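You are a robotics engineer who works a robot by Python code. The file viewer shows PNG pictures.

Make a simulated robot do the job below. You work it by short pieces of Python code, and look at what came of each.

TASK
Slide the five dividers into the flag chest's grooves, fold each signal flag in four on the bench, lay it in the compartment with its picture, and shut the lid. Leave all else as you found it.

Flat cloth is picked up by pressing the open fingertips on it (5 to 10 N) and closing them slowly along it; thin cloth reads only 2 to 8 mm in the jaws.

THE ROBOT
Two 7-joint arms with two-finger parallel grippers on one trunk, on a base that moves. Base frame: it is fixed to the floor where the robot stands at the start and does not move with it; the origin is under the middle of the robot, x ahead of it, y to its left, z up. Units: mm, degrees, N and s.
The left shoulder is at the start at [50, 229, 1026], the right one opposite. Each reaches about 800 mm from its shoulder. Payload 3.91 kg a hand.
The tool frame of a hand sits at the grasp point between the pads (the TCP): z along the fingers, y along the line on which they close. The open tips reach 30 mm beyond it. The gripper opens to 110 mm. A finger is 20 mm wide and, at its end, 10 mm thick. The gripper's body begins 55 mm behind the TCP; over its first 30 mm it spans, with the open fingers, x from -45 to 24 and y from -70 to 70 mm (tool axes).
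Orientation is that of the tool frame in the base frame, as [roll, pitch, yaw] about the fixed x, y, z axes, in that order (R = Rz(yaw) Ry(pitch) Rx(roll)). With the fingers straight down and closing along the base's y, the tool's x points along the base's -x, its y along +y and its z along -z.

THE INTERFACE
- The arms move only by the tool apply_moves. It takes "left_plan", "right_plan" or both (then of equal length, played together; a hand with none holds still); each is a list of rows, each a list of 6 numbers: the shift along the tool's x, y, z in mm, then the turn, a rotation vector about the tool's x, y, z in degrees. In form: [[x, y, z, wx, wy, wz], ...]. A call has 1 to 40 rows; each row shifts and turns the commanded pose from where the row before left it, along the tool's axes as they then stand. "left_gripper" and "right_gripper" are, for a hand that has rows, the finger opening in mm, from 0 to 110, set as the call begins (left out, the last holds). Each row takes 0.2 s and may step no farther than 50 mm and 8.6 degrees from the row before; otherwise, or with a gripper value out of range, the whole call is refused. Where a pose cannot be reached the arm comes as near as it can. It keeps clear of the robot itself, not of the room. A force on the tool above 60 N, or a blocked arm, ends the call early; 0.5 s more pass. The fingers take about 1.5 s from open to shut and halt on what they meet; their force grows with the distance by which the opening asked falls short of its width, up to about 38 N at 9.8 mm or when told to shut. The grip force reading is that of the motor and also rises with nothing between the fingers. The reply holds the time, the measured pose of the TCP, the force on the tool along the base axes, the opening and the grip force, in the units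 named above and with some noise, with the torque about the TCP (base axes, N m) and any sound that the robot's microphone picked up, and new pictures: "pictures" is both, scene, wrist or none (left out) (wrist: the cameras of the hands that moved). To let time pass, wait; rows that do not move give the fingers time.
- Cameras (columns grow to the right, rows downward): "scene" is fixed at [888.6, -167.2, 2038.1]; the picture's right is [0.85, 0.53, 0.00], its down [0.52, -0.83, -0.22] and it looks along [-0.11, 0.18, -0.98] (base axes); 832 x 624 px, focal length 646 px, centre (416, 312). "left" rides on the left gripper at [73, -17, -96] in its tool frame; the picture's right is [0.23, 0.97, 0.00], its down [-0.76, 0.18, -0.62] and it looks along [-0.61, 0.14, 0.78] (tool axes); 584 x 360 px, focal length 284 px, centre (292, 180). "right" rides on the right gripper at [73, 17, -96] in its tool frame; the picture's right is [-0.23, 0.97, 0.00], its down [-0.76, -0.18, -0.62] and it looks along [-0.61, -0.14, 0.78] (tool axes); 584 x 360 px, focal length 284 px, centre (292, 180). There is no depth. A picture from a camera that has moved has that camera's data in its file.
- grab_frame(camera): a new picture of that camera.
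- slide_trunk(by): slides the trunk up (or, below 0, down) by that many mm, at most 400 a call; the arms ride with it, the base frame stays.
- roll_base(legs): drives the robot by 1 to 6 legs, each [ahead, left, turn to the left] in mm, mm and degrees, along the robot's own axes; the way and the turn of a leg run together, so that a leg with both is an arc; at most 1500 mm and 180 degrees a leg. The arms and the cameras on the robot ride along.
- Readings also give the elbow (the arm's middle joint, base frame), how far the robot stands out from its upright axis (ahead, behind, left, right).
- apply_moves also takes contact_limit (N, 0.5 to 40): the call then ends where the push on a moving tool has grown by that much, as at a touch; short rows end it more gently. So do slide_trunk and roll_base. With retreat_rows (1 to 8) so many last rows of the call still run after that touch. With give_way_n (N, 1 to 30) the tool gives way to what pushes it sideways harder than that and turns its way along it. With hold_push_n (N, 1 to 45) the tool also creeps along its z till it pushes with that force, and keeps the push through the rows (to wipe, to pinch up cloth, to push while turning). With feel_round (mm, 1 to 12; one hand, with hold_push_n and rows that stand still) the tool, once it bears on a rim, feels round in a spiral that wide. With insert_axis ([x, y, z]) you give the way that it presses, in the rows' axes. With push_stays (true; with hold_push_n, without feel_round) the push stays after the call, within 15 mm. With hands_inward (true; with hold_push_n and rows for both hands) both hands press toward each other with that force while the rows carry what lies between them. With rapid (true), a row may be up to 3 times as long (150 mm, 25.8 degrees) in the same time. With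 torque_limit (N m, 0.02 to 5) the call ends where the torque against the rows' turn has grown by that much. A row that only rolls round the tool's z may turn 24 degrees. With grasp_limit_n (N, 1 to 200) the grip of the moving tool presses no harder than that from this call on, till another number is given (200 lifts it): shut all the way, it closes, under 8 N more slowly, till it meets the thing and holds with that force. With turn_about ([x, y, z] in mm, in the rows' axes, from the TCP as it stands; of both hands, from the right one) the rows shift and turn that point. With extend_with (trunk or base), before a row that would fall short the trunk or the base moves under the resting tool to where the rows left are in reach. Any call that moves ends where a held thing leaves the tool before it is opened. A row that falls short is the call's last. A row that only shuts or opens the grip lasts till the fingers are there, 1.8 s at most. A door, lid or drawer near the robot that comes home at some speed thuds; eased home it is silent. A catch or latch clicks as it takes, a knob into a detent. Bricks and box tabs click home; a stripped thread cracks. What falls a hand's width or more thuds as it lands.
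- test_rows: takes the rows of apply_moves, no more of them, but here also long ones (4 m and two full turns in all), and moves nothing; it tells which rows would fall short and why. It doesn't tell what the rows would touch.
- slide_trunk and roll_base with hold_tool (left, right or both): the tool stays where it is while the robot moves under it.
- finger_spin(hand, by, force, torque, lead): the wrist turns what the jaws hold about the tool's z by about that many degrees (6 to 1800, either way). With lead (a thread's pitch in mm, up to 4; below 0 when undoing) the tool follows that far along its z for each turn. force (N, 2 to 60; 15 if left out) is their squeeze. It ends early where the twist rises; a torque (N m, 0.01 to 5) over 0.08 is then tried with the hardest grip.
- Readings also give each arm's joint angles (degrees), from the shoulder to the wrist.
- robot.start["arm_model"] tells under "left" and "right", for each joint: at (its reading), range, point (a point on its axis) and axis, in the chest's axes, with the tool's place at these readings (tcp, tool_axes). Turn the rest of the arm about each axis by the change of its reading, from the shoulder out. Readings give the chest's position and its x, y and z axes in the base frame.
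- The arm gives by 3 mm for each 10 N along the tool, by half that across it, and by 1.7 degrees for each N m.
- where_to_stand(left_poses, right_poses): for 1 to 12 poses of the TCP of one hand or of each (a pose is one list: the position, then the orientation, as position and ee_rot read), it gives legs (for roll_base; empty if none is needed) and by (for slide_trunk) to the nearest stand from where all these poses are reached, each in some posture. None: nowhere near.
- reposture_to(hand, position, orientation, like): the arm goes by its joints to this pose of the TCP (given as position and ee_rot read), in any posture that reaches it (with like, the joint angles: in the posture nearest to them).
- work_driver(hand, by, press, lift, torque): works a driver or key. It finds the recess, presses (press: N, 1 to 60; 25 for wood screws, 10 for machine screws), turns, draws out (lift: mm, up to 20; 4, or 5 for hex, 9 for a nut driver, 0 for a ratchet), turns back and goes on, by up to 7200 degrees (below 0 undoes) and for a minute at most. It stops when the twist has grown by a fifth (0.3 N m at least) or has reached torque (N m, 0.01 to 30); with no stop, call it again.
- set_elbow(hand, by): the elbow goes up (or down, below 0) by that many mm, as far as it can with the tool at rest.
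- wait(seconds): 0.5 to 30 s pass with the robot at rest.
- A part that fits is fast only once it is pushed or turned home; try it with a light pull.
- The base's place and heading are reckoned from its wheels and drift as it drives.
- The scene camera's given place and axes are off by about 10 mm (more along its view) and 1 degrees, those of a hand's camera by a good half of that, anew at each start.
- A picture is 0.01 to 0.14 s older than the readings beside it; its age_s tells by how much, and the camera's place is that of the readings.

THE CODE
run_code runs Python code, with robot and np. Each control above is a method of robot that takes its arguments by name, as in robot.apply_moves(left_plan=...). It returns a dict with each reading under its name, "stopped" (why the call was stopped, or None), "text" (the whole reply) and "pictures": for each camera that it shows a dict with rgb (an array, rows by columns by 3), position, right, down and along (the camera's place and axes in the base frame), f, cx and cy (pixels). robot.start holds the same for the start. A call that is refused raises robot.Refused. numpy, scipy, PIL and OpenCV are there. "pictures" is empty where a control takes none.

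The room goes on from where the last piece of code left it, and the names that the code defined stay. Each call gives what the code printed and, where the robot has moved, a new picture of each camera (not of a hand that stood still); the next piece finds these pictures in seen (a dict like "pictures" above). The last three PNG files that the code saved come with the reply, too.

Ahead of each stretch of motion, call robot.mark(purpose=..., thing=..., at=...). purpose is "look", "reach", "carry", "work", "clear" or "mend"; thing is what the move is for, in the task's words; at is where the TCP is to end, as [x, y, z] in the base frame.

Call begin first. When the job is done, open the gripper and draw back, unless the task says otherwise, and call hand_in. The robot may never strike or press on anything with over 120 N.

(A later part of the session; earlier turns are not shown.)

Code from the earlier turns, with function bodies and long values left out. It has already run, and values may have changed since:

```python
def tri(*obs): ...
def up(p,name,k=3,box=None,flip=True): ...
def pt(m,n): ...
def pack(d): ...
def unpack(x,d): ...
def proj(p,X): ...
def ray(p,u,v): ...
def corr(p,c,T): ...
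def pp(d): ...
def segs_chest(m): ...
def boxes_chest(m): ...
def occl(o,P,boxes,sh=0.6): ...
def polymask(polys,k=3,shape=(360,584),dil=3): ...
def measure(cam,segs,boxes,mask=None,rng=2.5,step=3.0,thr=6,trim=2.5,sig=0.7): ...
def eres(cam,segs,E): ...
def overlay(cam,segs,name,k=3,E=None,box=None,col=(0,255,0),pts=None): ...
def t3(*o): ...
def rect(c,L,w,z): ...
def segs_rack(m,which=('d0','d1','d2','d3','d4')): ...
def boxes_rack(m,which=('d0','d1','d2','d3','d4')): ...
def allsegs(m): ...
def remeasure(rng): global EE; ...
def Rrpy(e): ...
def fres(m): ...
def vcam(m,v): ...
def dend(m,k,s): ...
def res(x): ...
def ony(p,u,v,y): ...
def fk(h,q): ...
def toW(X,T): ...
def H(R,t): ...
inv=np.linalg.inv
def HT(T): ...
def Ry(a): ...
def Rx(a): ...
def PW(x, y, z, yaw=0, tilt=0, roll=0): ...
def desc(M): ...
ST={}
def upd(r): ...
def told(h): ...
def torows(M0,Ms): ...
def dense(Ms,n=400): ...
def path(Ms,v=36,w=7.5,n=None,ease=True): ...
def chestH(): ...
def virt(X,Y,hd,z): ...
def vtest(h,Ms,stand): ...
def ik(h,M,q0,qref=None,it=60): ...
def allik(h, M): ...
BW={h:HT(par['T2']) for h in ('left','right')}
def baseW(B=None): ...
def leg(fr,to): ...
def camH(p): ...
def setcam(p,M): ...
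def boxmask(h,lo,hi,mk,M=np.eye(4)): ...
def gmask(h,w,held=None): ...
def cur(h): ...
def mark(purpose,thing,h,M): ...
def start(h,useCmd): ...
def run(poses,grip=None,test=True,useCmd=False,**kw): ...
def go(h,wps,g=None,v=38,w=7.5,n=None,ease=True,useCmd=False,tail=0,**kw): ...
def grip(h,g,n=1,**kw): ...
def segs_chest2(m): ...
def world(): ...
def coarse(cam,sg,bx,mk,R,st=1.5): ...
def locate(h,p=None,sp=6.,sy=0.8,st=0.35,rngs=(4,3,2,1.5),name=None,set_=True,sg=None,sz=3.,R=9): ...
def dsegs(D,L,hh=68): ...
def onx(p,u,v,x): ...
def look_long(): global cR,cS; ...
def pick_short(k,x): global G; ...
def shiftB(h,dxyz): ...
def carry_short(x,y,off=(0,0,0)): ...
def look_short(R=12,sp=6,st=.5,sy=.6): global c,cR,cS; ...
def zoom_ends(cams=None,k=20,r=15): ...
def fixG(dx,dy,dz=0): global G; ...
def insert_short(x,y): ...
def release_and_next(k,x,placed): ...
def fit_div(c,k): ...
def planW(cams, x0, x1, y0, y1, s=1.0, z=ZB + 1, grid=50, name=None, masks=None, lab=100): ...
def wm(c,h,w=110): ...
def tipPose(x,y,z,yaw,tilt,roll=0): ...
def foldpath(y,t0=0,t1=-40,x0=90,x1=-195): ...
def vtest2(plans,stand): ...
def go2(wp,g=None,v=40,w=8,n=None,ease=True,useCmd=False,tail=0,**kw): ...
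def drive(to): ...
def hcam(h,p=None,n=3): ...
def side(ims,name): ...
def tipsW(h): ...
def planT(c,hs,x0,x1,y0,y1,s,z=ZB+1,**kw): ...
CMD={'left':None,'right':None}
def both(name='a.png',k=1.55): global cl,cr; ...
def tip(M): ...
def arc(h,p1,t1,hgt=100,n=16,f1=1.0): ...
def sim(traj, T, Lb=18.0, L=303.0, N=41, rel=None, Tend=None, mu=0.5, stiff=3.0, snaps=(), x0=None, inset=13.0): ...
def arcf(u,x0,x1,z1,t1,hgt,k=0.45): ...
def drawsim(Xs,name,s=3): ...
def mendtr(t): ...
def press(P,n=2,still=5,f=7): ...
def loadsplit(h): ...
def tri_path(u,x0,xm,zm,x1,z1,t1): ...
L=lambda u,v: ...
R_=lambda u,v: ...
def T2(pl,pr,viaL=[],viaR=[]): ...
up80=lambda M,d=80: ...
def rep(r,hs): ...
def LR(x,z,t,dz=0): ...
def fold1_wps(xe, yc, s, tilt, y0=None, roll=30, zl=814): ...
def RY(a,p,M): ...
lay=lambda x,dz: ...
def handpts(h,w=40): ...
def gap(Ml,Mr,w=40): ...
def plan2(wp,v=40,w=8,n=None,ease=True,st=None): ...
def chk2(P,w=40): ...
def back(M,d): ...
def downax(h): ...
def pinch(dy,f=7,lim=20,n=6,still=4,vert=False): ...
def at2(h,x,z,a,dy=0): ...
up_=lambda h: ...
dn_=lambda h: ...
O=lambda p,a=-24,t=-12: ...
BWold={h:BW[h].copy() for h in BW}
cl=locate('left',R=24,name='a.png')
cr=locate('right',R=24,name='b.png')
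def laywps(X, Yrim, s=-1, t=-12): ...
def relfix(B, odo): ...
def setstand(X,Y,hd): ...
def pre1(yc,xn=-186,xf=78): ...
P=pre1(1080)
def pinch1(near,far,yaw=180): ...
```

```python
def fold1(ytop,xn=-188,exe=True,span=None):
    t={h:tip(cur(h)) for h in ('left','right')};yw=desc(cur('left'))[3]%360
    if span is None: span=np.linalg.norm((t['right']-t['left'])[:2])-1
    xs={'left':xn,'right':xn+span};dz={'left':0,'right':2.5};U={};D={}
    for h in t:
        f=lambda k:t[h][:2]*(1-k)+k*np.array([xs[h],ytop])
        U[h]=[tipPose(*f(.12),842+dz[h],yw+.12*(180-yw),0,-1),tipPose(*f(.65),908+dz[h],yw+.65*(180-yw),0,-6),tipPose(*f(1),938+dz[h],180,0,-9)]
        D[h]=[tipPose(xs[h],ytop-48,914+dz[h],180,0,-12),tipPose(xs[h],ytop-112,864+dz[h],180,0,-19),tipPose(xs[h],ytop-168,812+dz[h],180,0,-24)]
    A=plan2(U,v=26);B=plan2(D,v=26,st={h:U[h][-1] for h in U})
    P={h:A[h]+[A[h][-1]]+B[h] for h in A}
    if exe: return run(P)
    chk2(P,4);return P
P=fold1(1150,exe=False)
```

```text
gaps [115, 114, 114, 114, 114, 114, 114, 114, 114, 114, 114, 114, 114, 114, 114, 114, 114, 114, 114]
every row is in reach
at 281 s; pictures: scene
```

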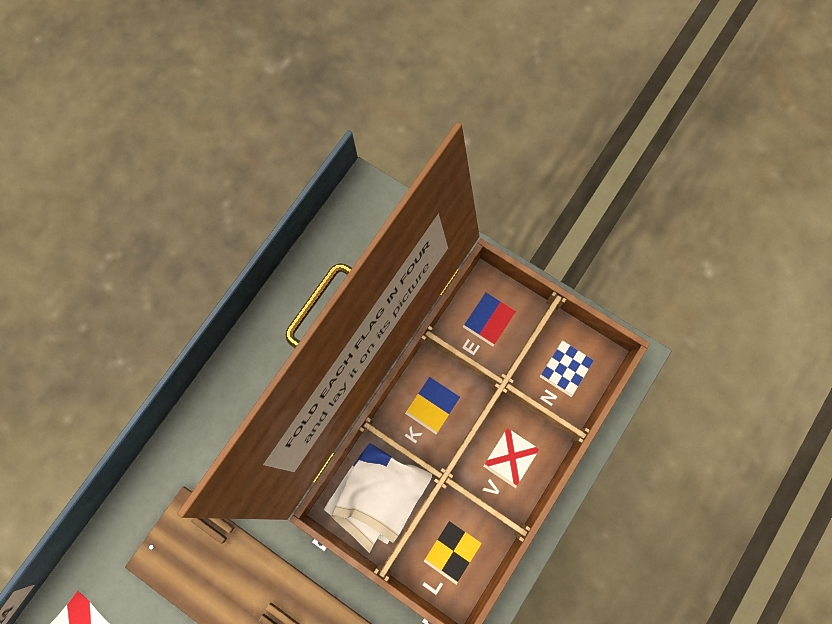

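```python
mark('work','signal flag N','left',P['left'][-1])
run(P)
both('a.png')
```

```text
left [-188.08  969.79  835.7   179.9     0.5   -24.1 ] tip [-188.3  982.   808.3] F [0.2 0.1 0.4] w 2.7 g 19.5 q [79, -22, -107, 75, -92, 99, 100] elb [-156. 1181. 1088.]
right [ 86.75 968.38 838.   179.6    0.2  -23.7 ] tip [ 86.7 980.4 810.5] F [-0.5  0.5  0.2] w 2.4 g 20.9 q [76, 27, -90, 63, -77, 65, 30] elb [-162.  736. 1077.]
t 285.0 chest z 1146.8 stopped: None []
at 285 s; pictures: scene, right, left, a.png
```

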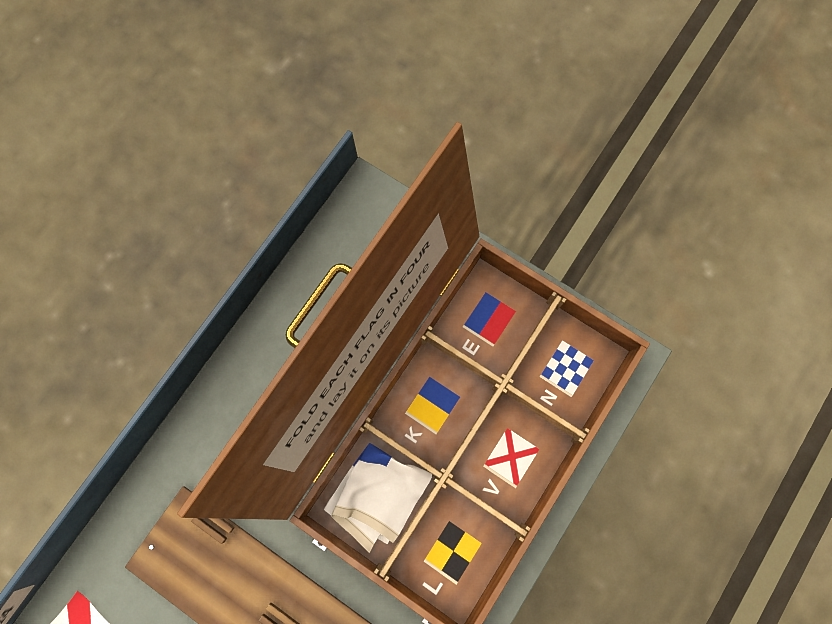

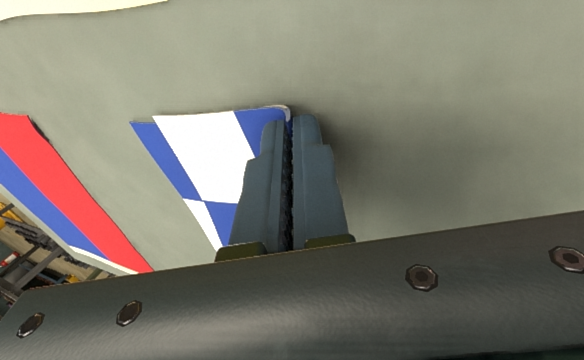

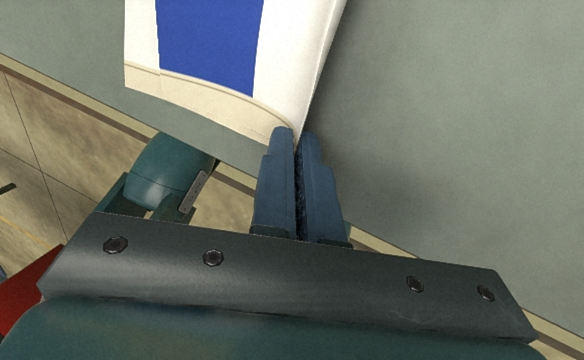

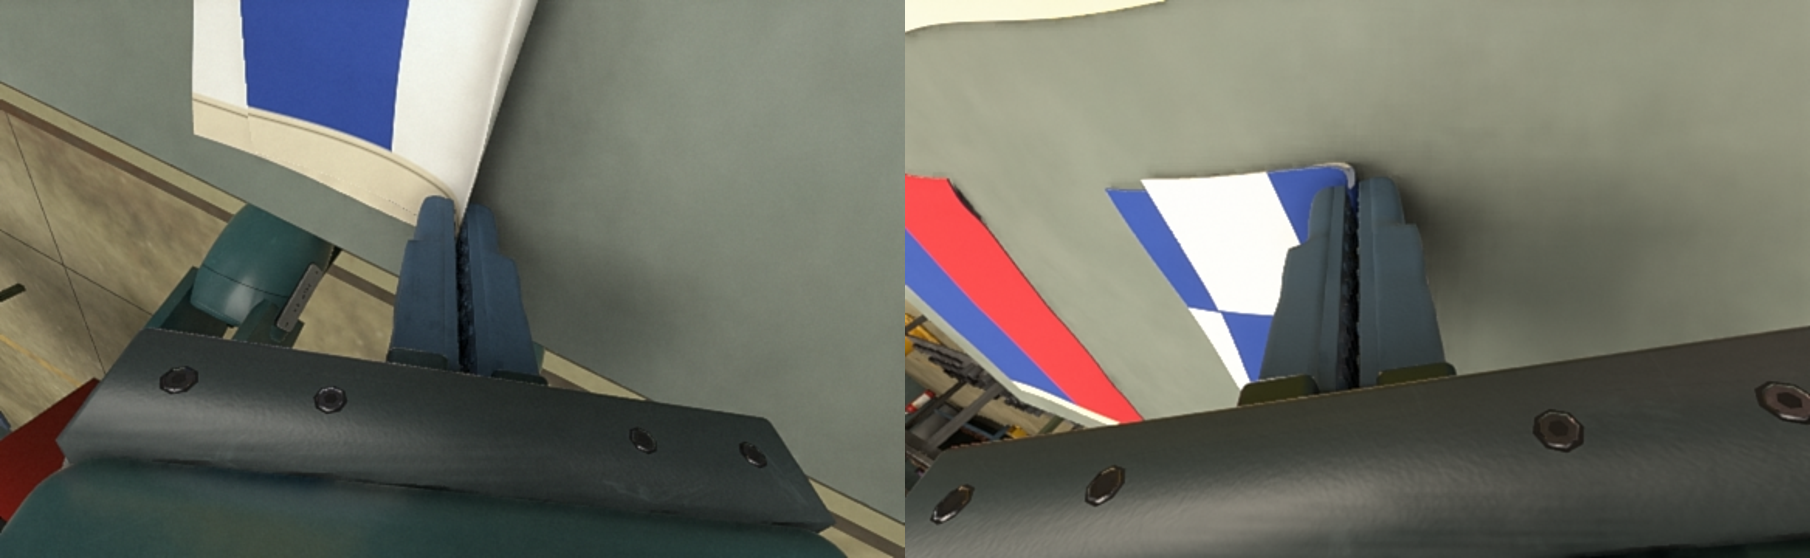

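```python
def to_fold2(name):
    t={h:tip(cur(h)) for h in ('left','right')};xm=(t['left'][0]+t['right'][0])/2;y=(t['left'][1]+t['right'][1])/2
    rel={h:[back(cur(h),d) for d in (2,7,16,30)] for h in t}
    P2=plan2({'left':[tipPose(xm-120,y+45,872,163,-7,-12),tipPose(xm-68,y+128,876,125,-17,0),tipPose(xm,y+125,862,90,-27)],'right':[tipPose(xm+122,y-28,872,192,-5,-14),tipPose(xm+76,y-42,876,232,-16,0),tipPose(xm,y-14,862,270,-29)]},st={h:rel[h][-1] for h in rel},v=38,w=8.3)
    P={h:rel[h]+P2[h] for h in rel}
    g=min(gap(a,b,44) for a,b in zip(P['left'],P['right']));assert g>25,g
    mark('reach',name,'left',P['left'][-1])
    run(P,{'left':44,'right':44})
    both('a.png')
    side([planW([c],xm-170,xm+170,y-70,y+190,2.6,z=802,grid=20,lab=40) for c in (cl,cr)],'b.png')
to_fold2('signal flag N')
```

```text
left [ -50.3  1120.31  888.6    90.2   -27.2     0.  ] tip [ -50.2 1106.6  861.9] F [0.1 0.1 0. ] w 43.9 g 0.1 q [84, 36, -100, 105, -87, 53, -23] elb [-165. 1478. 1120.]
right [-50.63 953.22 889.4  -89.9  -28.8    0.  ] tip [-50.7 967.7 863.1] F [0.2 0.2 0. ] w 43.9 g 0.0 q [78, 52, -92, 106, -81, 58, -42] elb [-236.  631. 1105.]
t 289.0 chest z 1148.7 stopped: None []
at 289 s; pictures: scene, right, left, a.png, b.png
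```

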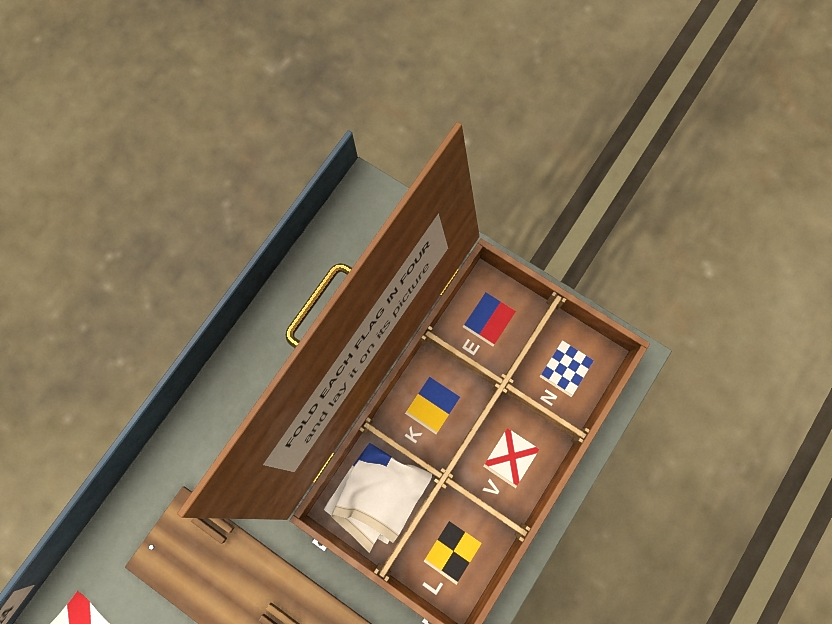

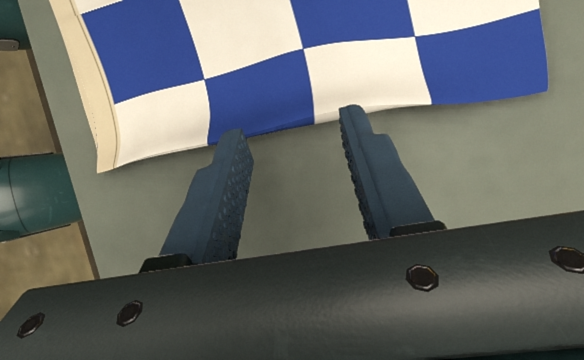

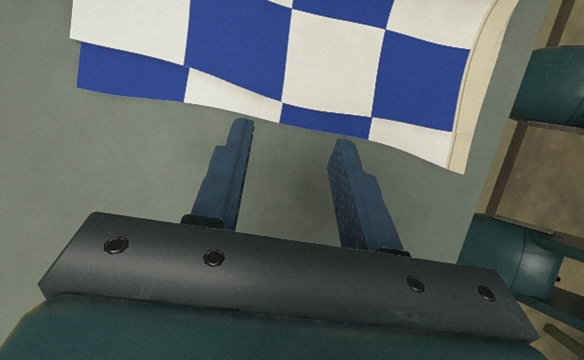

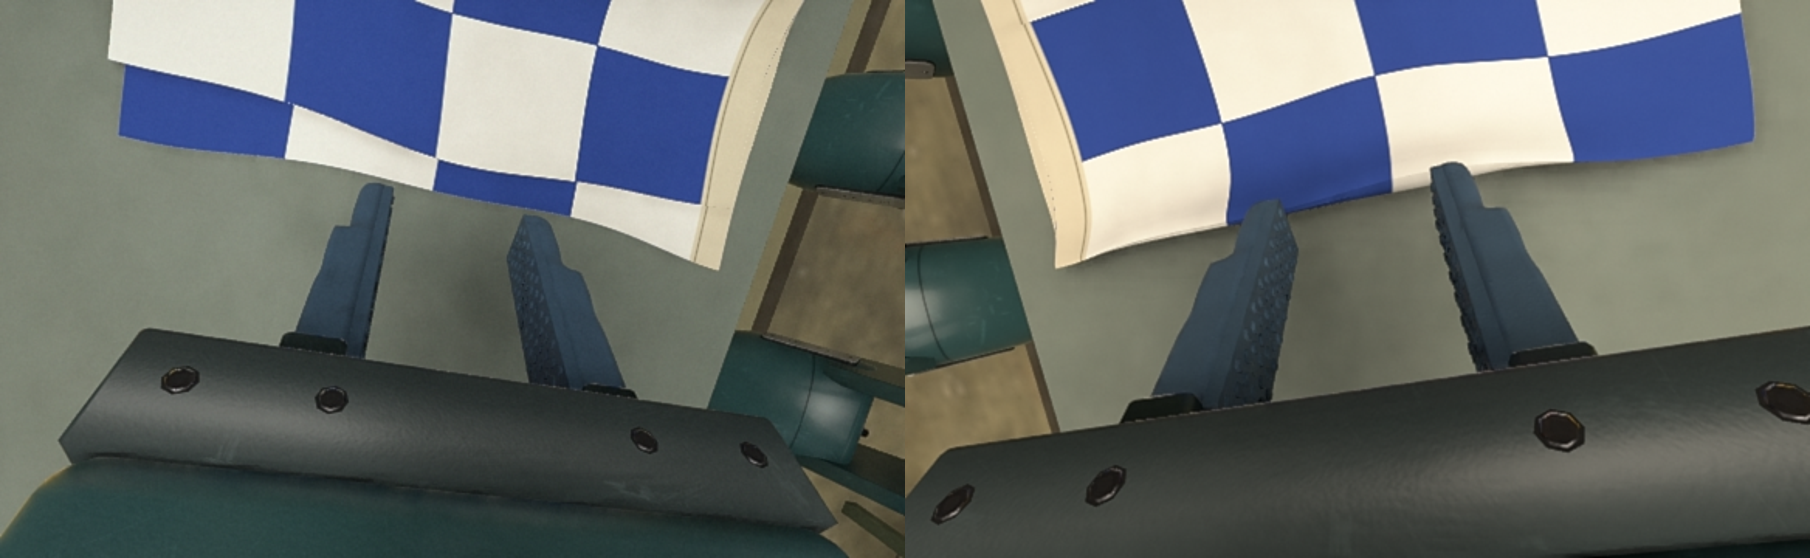

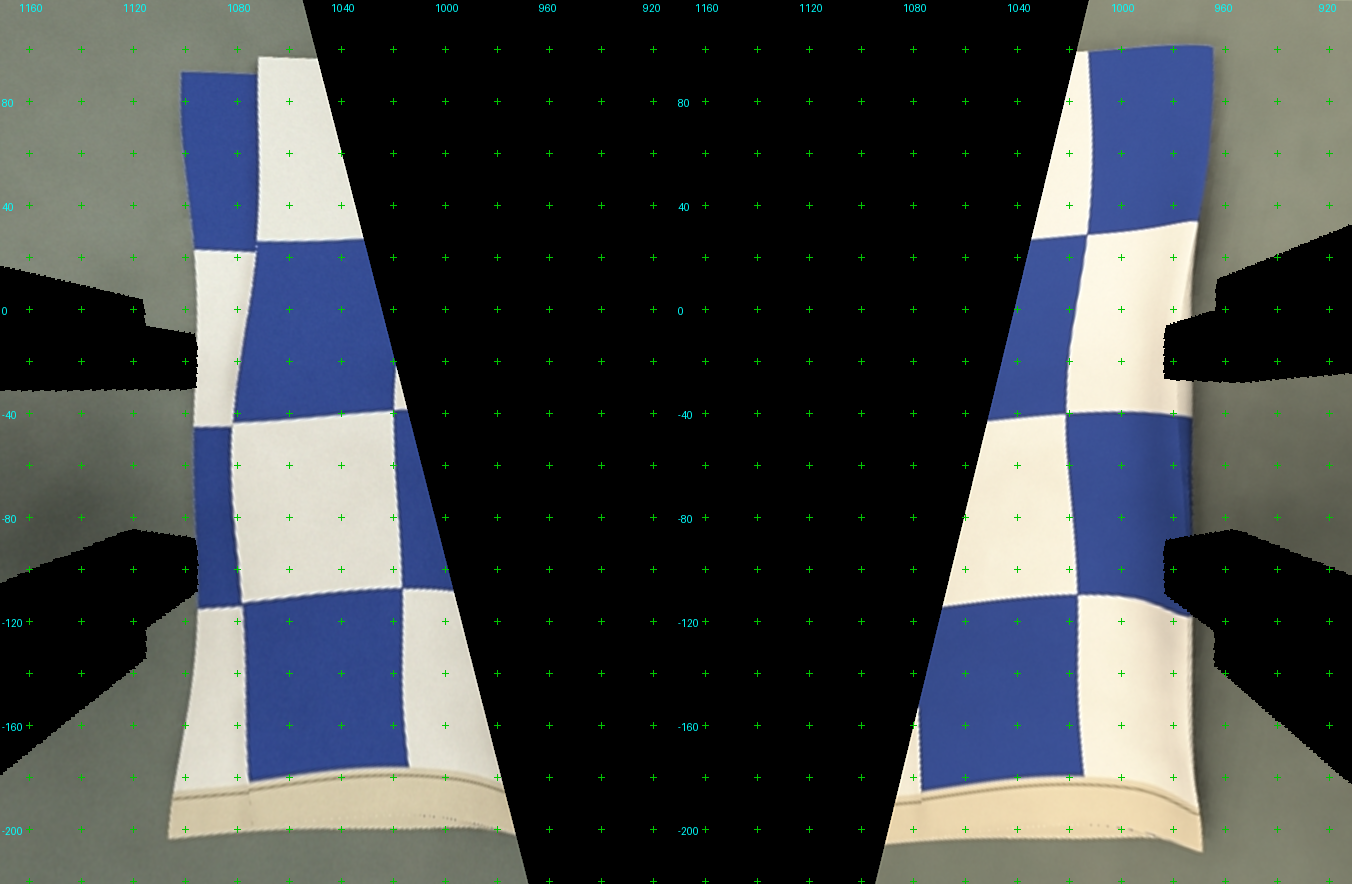

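```python
def pressv(P,n=2,still=3,f=8):
    h0=list(P)[0]
    return run({h:path([cur(h),P[h]],n=n,ease=False)+[P[h]]*still for h in P},hold_push_n=f,insert_axis=downax(h0))
def pinch2(xl,yl,xr,yr,tl=-27,tr=-29):
    P={'left':tipPose(xl,yl,806,90,tl),'right':tipPose(xr,yr,809,270,tr)}
    g=gap(P['left'],P['right'],44);print('gap',g);assert g>15
    go2({h:[H(np.eye(3),[0,s*3,24])@P[h],H(np.eye(3),[0,0,6])@P[h]] for h,s in (('left',1),('right',-1))},v=26)
    pressv(P)
    pinch({'left':0,'right':0},f=8,n=1,still=3,vert=True)
    both('a.png')
mark('reach','signal flag N','left',[-51,1094,833])
pinch2(-51,1080,-51,983)
```

```text
gap 22.712023453301036
left [ -51.75 1093.53  838.8    89.7   -26.7     0.1 ] tip [ -51.9 1080.1  812. ] F [ 0.2 -0.1  0. ] w 43.9 g 0.0 q [79, 30, -102, 99, -92, 49, -22] elb [-154. 1449. 1093.]
right [-50.99 968.49 840.6  -90.1  -29.3   -0.4 ] tip [-51.2 983.2 814.4] F [0.  0.5 0.4] w 43.5 g 0.0 q [73, 48, -94, 103, -85, 53, -42] elb [-227.  645. 1082.]
t 290.3 chest z 1148.7 stopped: None []
left [ -51.06 1092.91  832.6    90.    -27.6    -0.2 ] tip [ -51. 1079.  806.] F [-0.5 -0.3  9.9] w 43.9 g 0.1 q [78, 30, -102, 99, -93, 48, -22] elb [-155. 1450. 1087.]
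right [-50.53 968.85 835.3  -89.8  -29.3    0.3 ] tip [-50.4 983.5 809.1] F [-0.3 -1.4  8.4] w 43.5 g 0.1 q [72, 48, -94, 102, -86, 52, -43] elb [-227.  646. 1079.]
t 291.4 chest z 1148.7 stopped: None []
left [ -51.25 1092.78  832.5    90.    -27.4    -0.4 ] tip [ -51.  1079.   805.9] F [ 0.3 -0.4  8.5] w 4.8 g 19.9 q [78, 30, -102, 99, -93, 48, -22] elb [-155. 1449. 1087.]
right [-50.87 969.11 835.4  -89.8  -29.     0.4 ] tip [-50.7 983.7 809.2] F [-1.6  0.8  7.4] w 3.7 g 19.7 q [72, 48, -94, 103, -86, 53, -42] elb [-227.  646. 1079.]
t 294.2 chest z 1148.7 stopped: None []
at 294 s; pictures: scene, right, left, a.png
```

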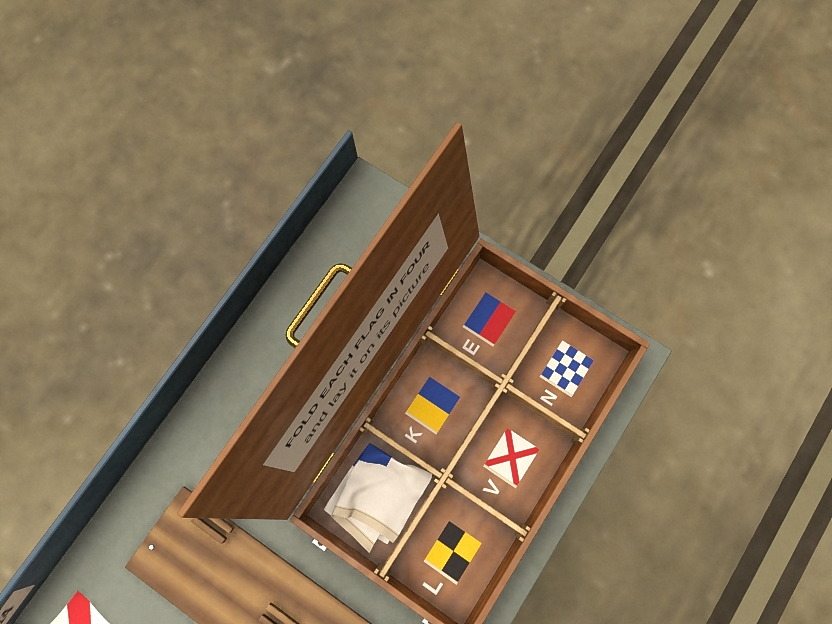

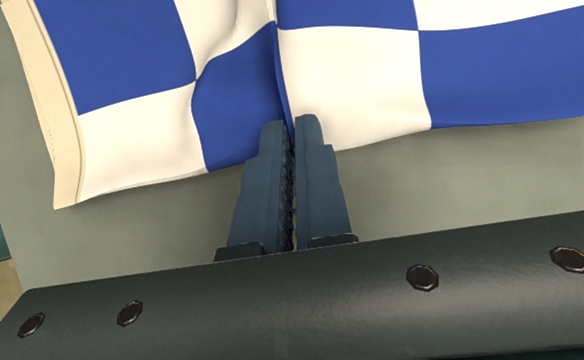

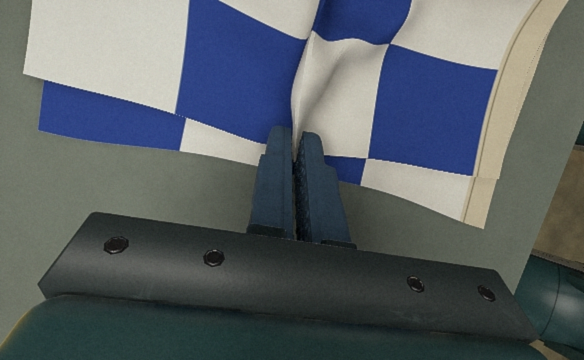

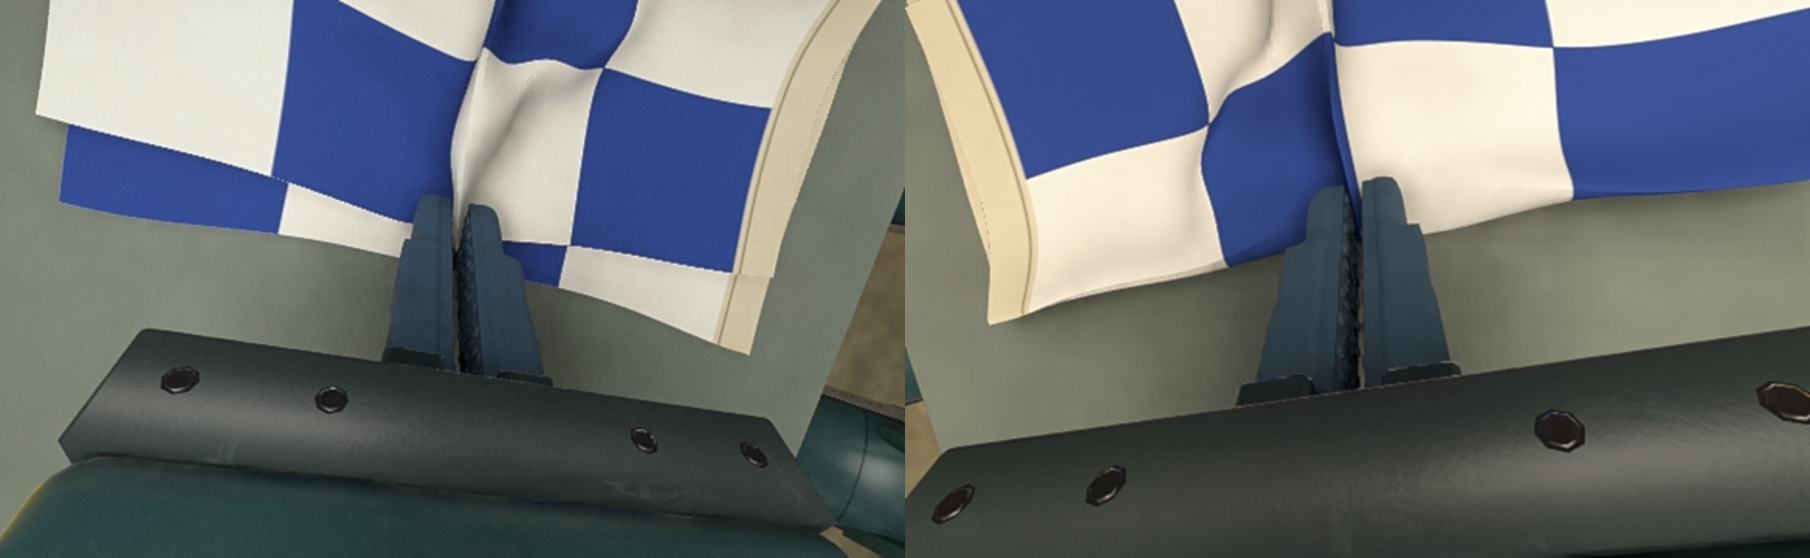

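```python
def fold2(name,xtop=42,dy=25,roll=24):
    M0={h:cur(h) for h in ('left','right')};T0={h:tip(M0[h]) for h in M0}
    def at2(h,x,z,a,d):
        M=M0[h].copy();M[:3,3]-=T0[h]
        return H(Ry(a),[x,T0[h][1]+d+(1.5 if h=='left' else -1.5),z+(T0[h][2]-807)])@M
    x0=T0['left'][0];f=lambda k:x0+k*(xtop-x0)
    U={h:[at2(h,f(.1),850,0,.15*dy),at2(h,f(.55),922,-3,.6*dy),at2(h,xtop,960,-6,dy)] for h in M0}
    D={h:[at2(h,xtop-52,934,-10,dy),at2(h,xtop-124,872,-.72*roll,dy),at2(h,xtop-182,816,-roll,dy)] for h in M0}
    A=plan2(U,v=27);B=plan2(D,v=27,st={h:U[h][-1] for h in U})
    P={h:A[h]+[A[h][-1]]+B[h] for h in A}
    mark('work',name,'left',P['left'][-1])
    run(P);both('a.png')
fold2('signal flag N')
```

```text
left [-150.32 1120.12  834.5    78.3   -24.8   -26.9 ] tip [-139.3 1106.4  810.2] F [ 0.5 -3.3  0.4] w 4.8 g 19.1 q [71, 40, -108, 132, -153, 57, 16] elb [-192. 1498. 1059.]
right [-150.92  993.    837.9   -77.    -26.5    27.5 ] tip [-140.1 1007.7  814.1] F [0.3 3.1 0.5] w 3.4 g 18.6 q [62, 57, -99, 135, -147, 47, -4] elb [-277.  612. 1057.]
t 298.9 chest z 1146.6 stopped: None []
at 299 s; pictures: scene, right, left, a.png
```

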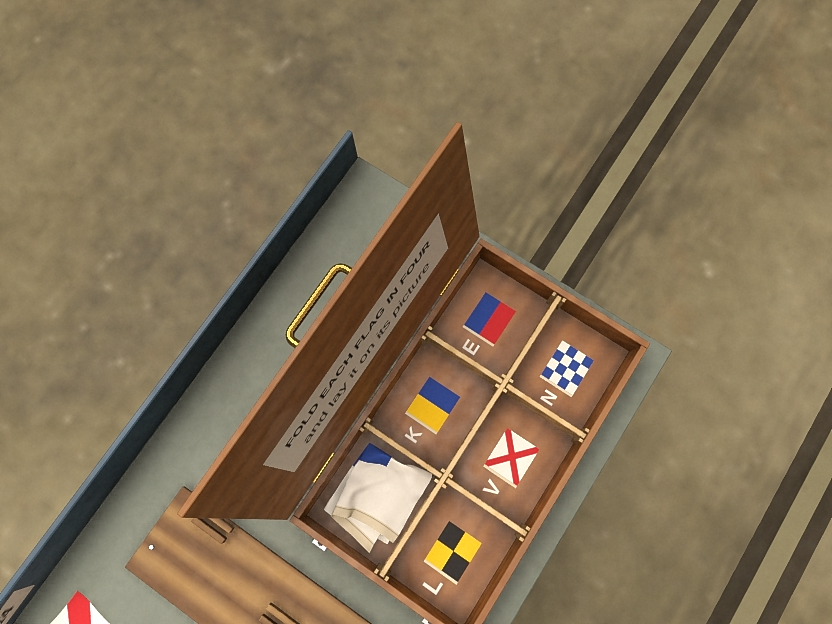

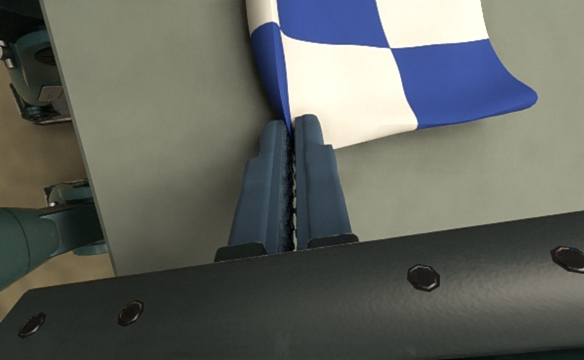

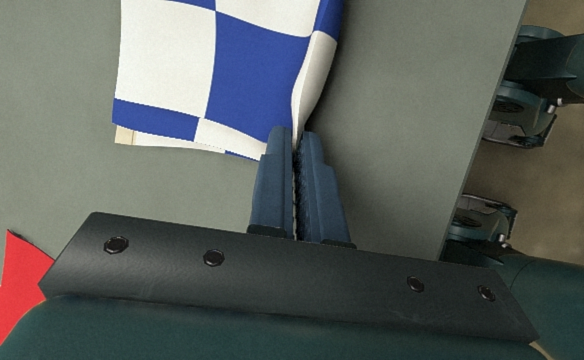

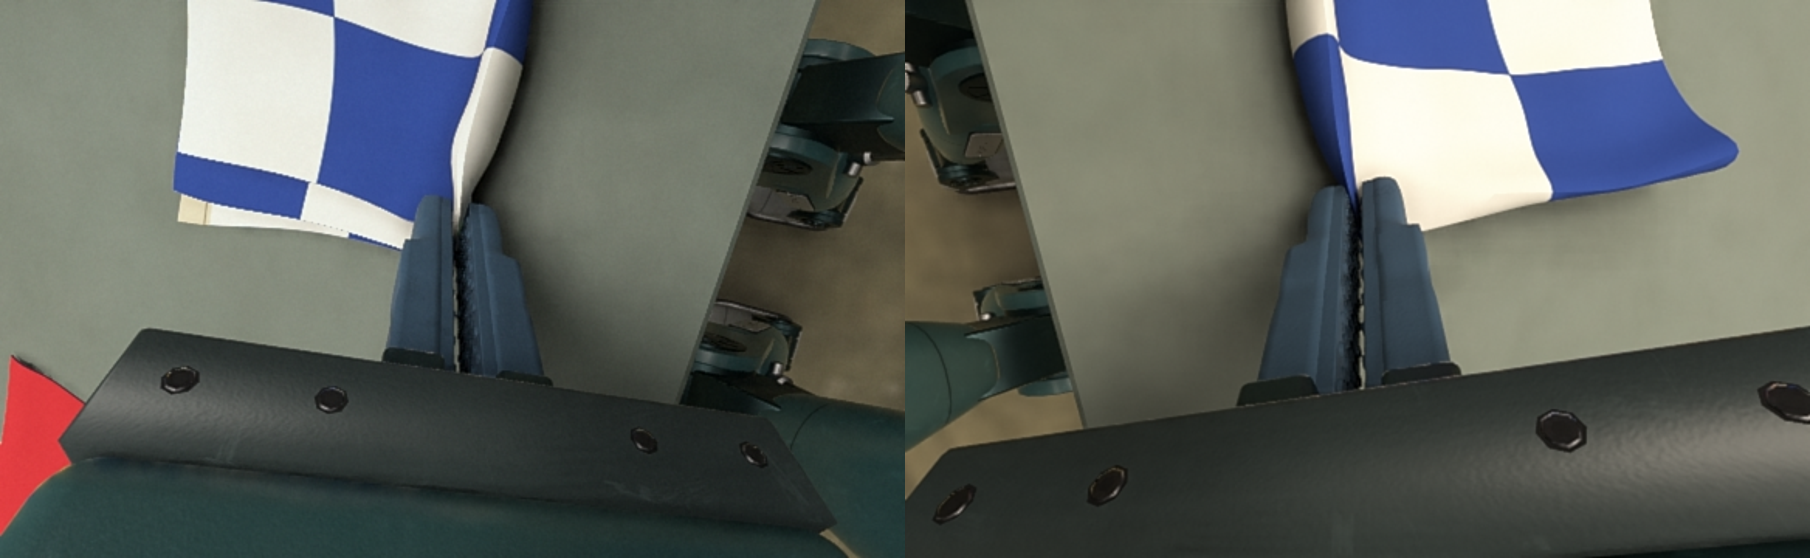

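```python
def OR(p,a=-24,t=-12): return RY(a,p,tipPose(0,0,0,270,t))
def to_pick(name):
    t={h:tip(cur(h)) for h in ('left','right')};x=t['left'][0];y=(t['left'][1]+t['right'][1])/2
    rel={h:[H(np.eye(3),[-d*.35,s*d*.3,d])@cur(h) for d in (2,7,16,30)] for h,s in (('left',1),('right',-1))}
    Rp=OR([x-12,y+2,868],-22)
    Lp=PW(x+15,y+235,980,170,-12,32)
    P2=plan2({'right':[OR([x-14,y-52,866],-24,-27),OR([x-13,y-34,870],-23,-21),Rp],'left':[RY(-17,[x-6,y+105,885],tipPose(0,0,0,98,-27)),PW(x+5,y+188,950,132,-19,18),Lp]},st={h:rel[h][-1] for h in rel},v=38,w=8.4)
    P={h:rel[h]+P2[h] for h in rel}
    g=min(gap(a,b,50) for a,b in zip(P['left'],P['right']));assert g>15,g
    mark('clear',name,'right',rel['right'][-1])
    run(rel,{'left':36,'right':36})
    mark('reach',name,'right',Rp)
    run(P2,{'left':40,'right':60},useCmd=True)
    both('a.png')
    side([planW([c],x-60,x+180,y-120,y+120,2.8,z=806,grid=20,lab=40) for c in (cl,cr)],'b.png')
to_pick('signal flag N')
```

```text
left [-162.13 1129.34  865.3    78.3   -24.8   -26.9 ] tip [-151.1 1115.6  841. ] F [ 0.7 -0.  -0.2] w 35.7 g 0.1 q [74, 43, -107, 138, -150, 60, 15] elb [-197. 1510. 1074.]
right [-161.5   983.13  868.1   -77.1   -26.1    27.3 ] tip [-150.7  997.6  844.2] F [0.2 0.  0.1] w 35.4 g 0.1 q [65, 61, -97, 140, -142, 50, -5] elb [-288.  601. 1074.]
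t 300.0 chest z 1146.6 stopped: None []
right [-161.76 1052.52  894.1   -85.7   -10.6    22.2 ] tip [-150.8 1058.5  866.8] F [-0.1 -0.4 -0.1] w 59.5 g 0.2 q [74, 31, -95, 136, -133, 85, 13] elb [-174.  720. 1068.]
left [-123.63 1291.65  980.8   170.1   -11.7    32.1 ] tip [-121.3 1275.1  955.9] F [ 0.3 -0.3  0.2] w 39.4 g 0.0 q [92, 78, -93, 128, -71, 60, 32] elb [-344. 1615. 1148.]
t 303.1 chest z 1146.6 stopped: None []
at 303 s; pictures: scene, right, left, a.png, b.png
```

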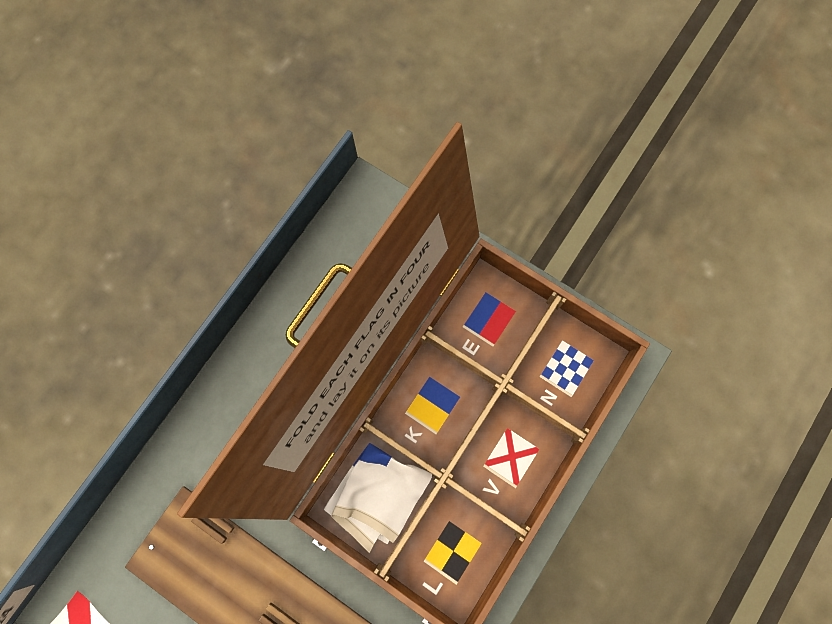

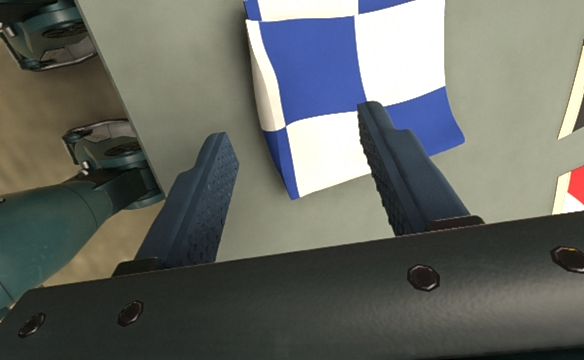

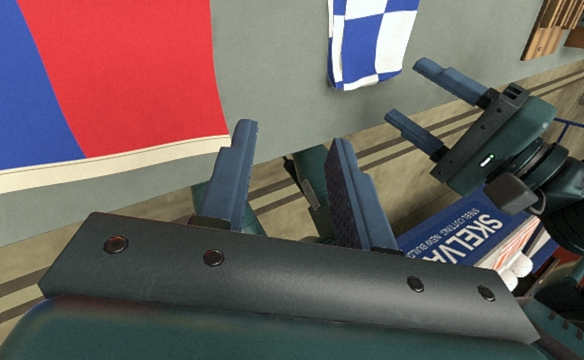

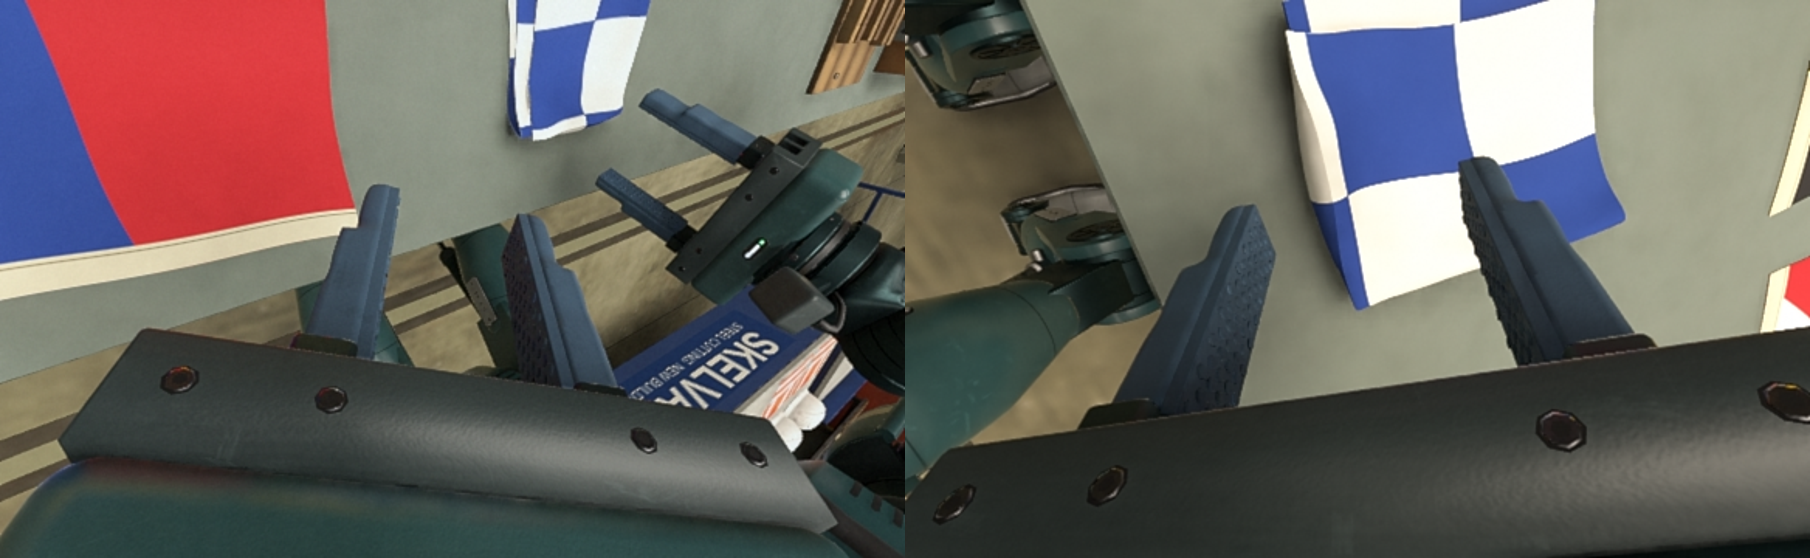

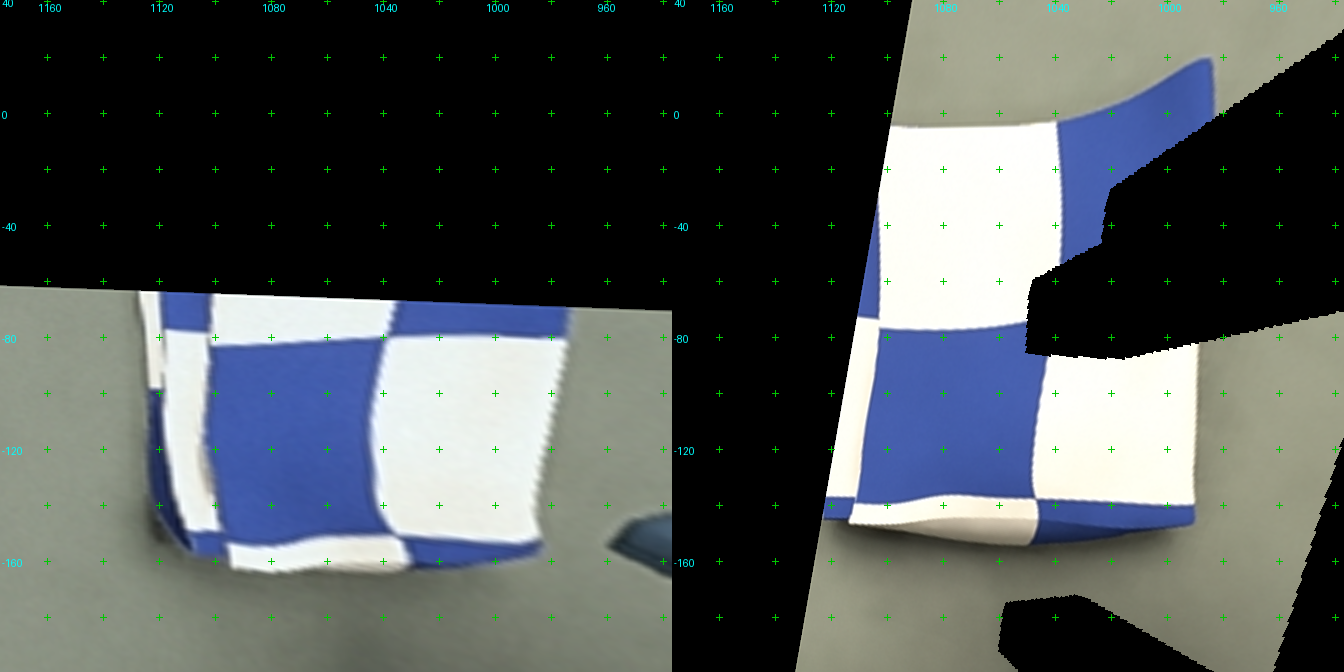

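```python
cl=hcam('left',n=8);cr=hcam('right',n=8)
up(cl,'a.png',9,(310,0,440,100),flip=False);up(cr,'b.png',5,(220,0,400,210),flip=False)
print(tri((cl,377,75),(cr,286,124)),tri((cl,402,69),(cr,300,196)),tri((cl,343,82),(cr,259,20)),cl['position'],cr['position'])
```

```text
(array([-143.63, 1054.92,  824.02]), [2.3, 2.3]) (array([-144.87, 1002.44,  821.46]), [2.2, 2.2]) (array([-143.62, 1111.79,  821.93]), [1.2, 1.2]) [ -50.38 1351.59 1070.02] [-185.35 1098.86  991.12]
at 303 s; pictures: a.png, b.png
```

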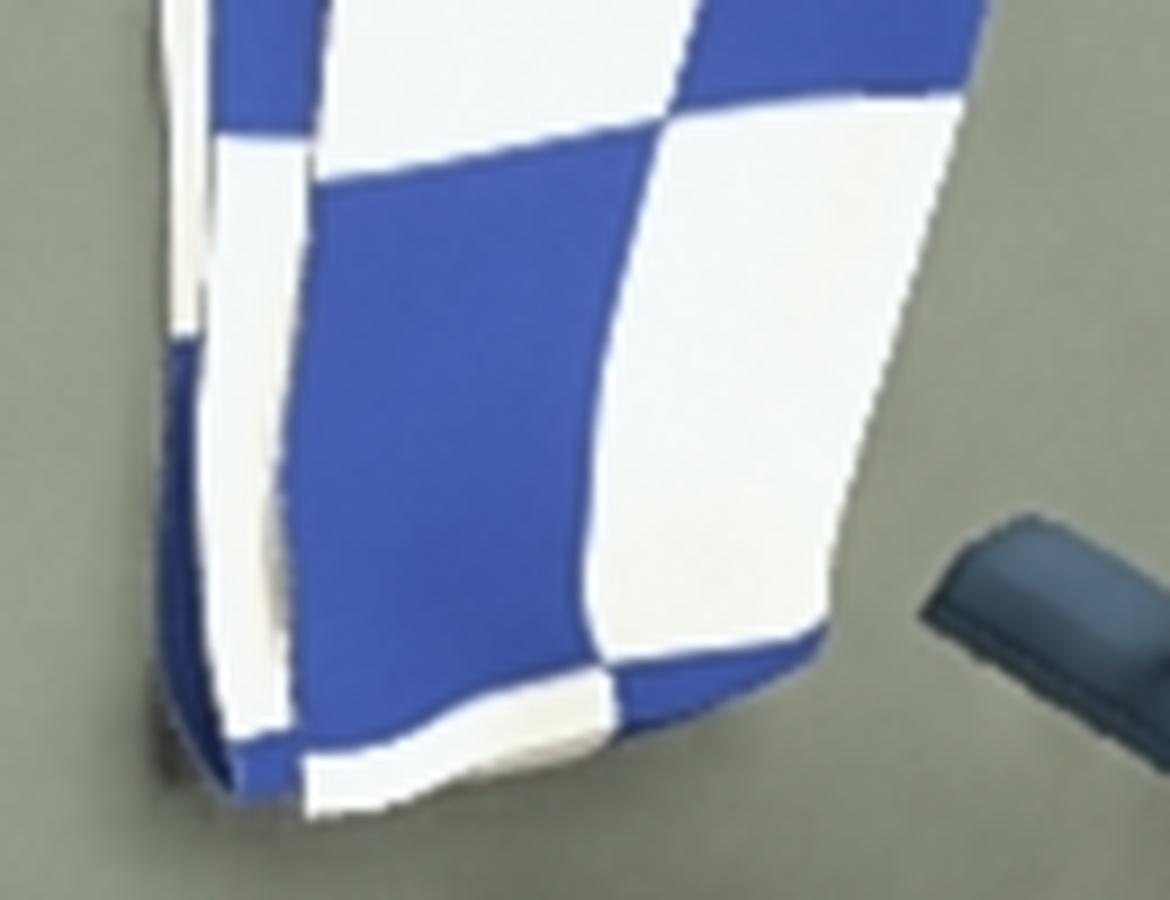

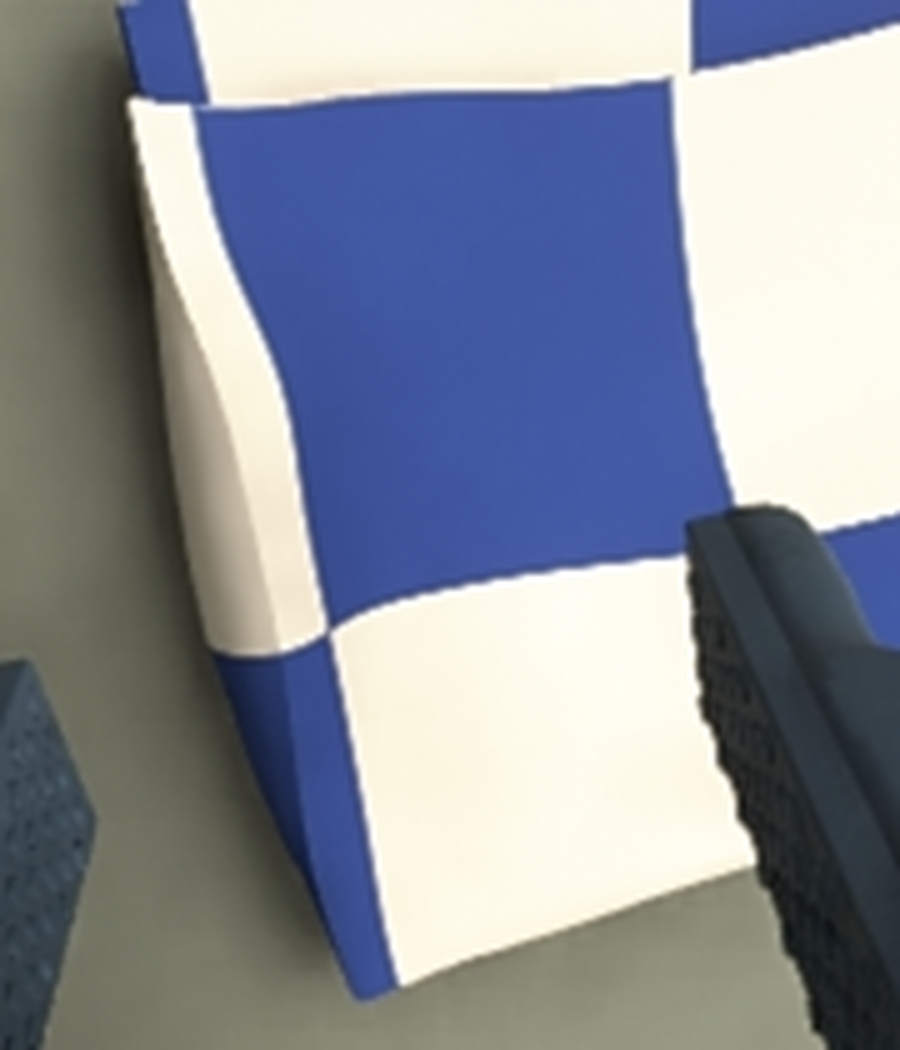

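```python
def pick(name,xa,y,z0=824.5,z1=815):
    G0=OR([xa+17,y,z0]);G1=OR([xa+33,y,z1])
    mark('reach',name,'right',G1)
    go('right',[OR([xa+10,y,z0+16]),G0],v=22)
    Ms=[OR([xa+17+16*min(1,k/5),y,z0+(z1-z0)*min(1,k/6)]) for k in range(1,9)]
    run({'right':Ms},{'right':0},grasp_limit_n=20)
    both('a.png')
pick('signal flag N',-157,1058)
```

```text
right [-151.17 1051.6   852.    -84.9   -11.2    24.5 ] tip [-139.2 1058.   825.2] F [-0.1 -0.1  0.3] w 59.5 g 0.0 q [69, 32, -100, 132, -143, 80, 12] elb [-184.  715. 1046.]
t 304.2 chest z 1146.7 stopped: None []
right [-136.39 1051.91  841.7   -85.2   -10.7    24.6 ] tip [-124.4 1058.   814.9] F [ 0.1 -0.4  0.4] w 14.6 g 0.2 q [69, 32, -100, 129, -143, 78, 10] elb [-184.  716. 1044.]
t 306.3 chest z 1146.6 stopped: None []
at 306 s; pictures: scene, right, a.png
```

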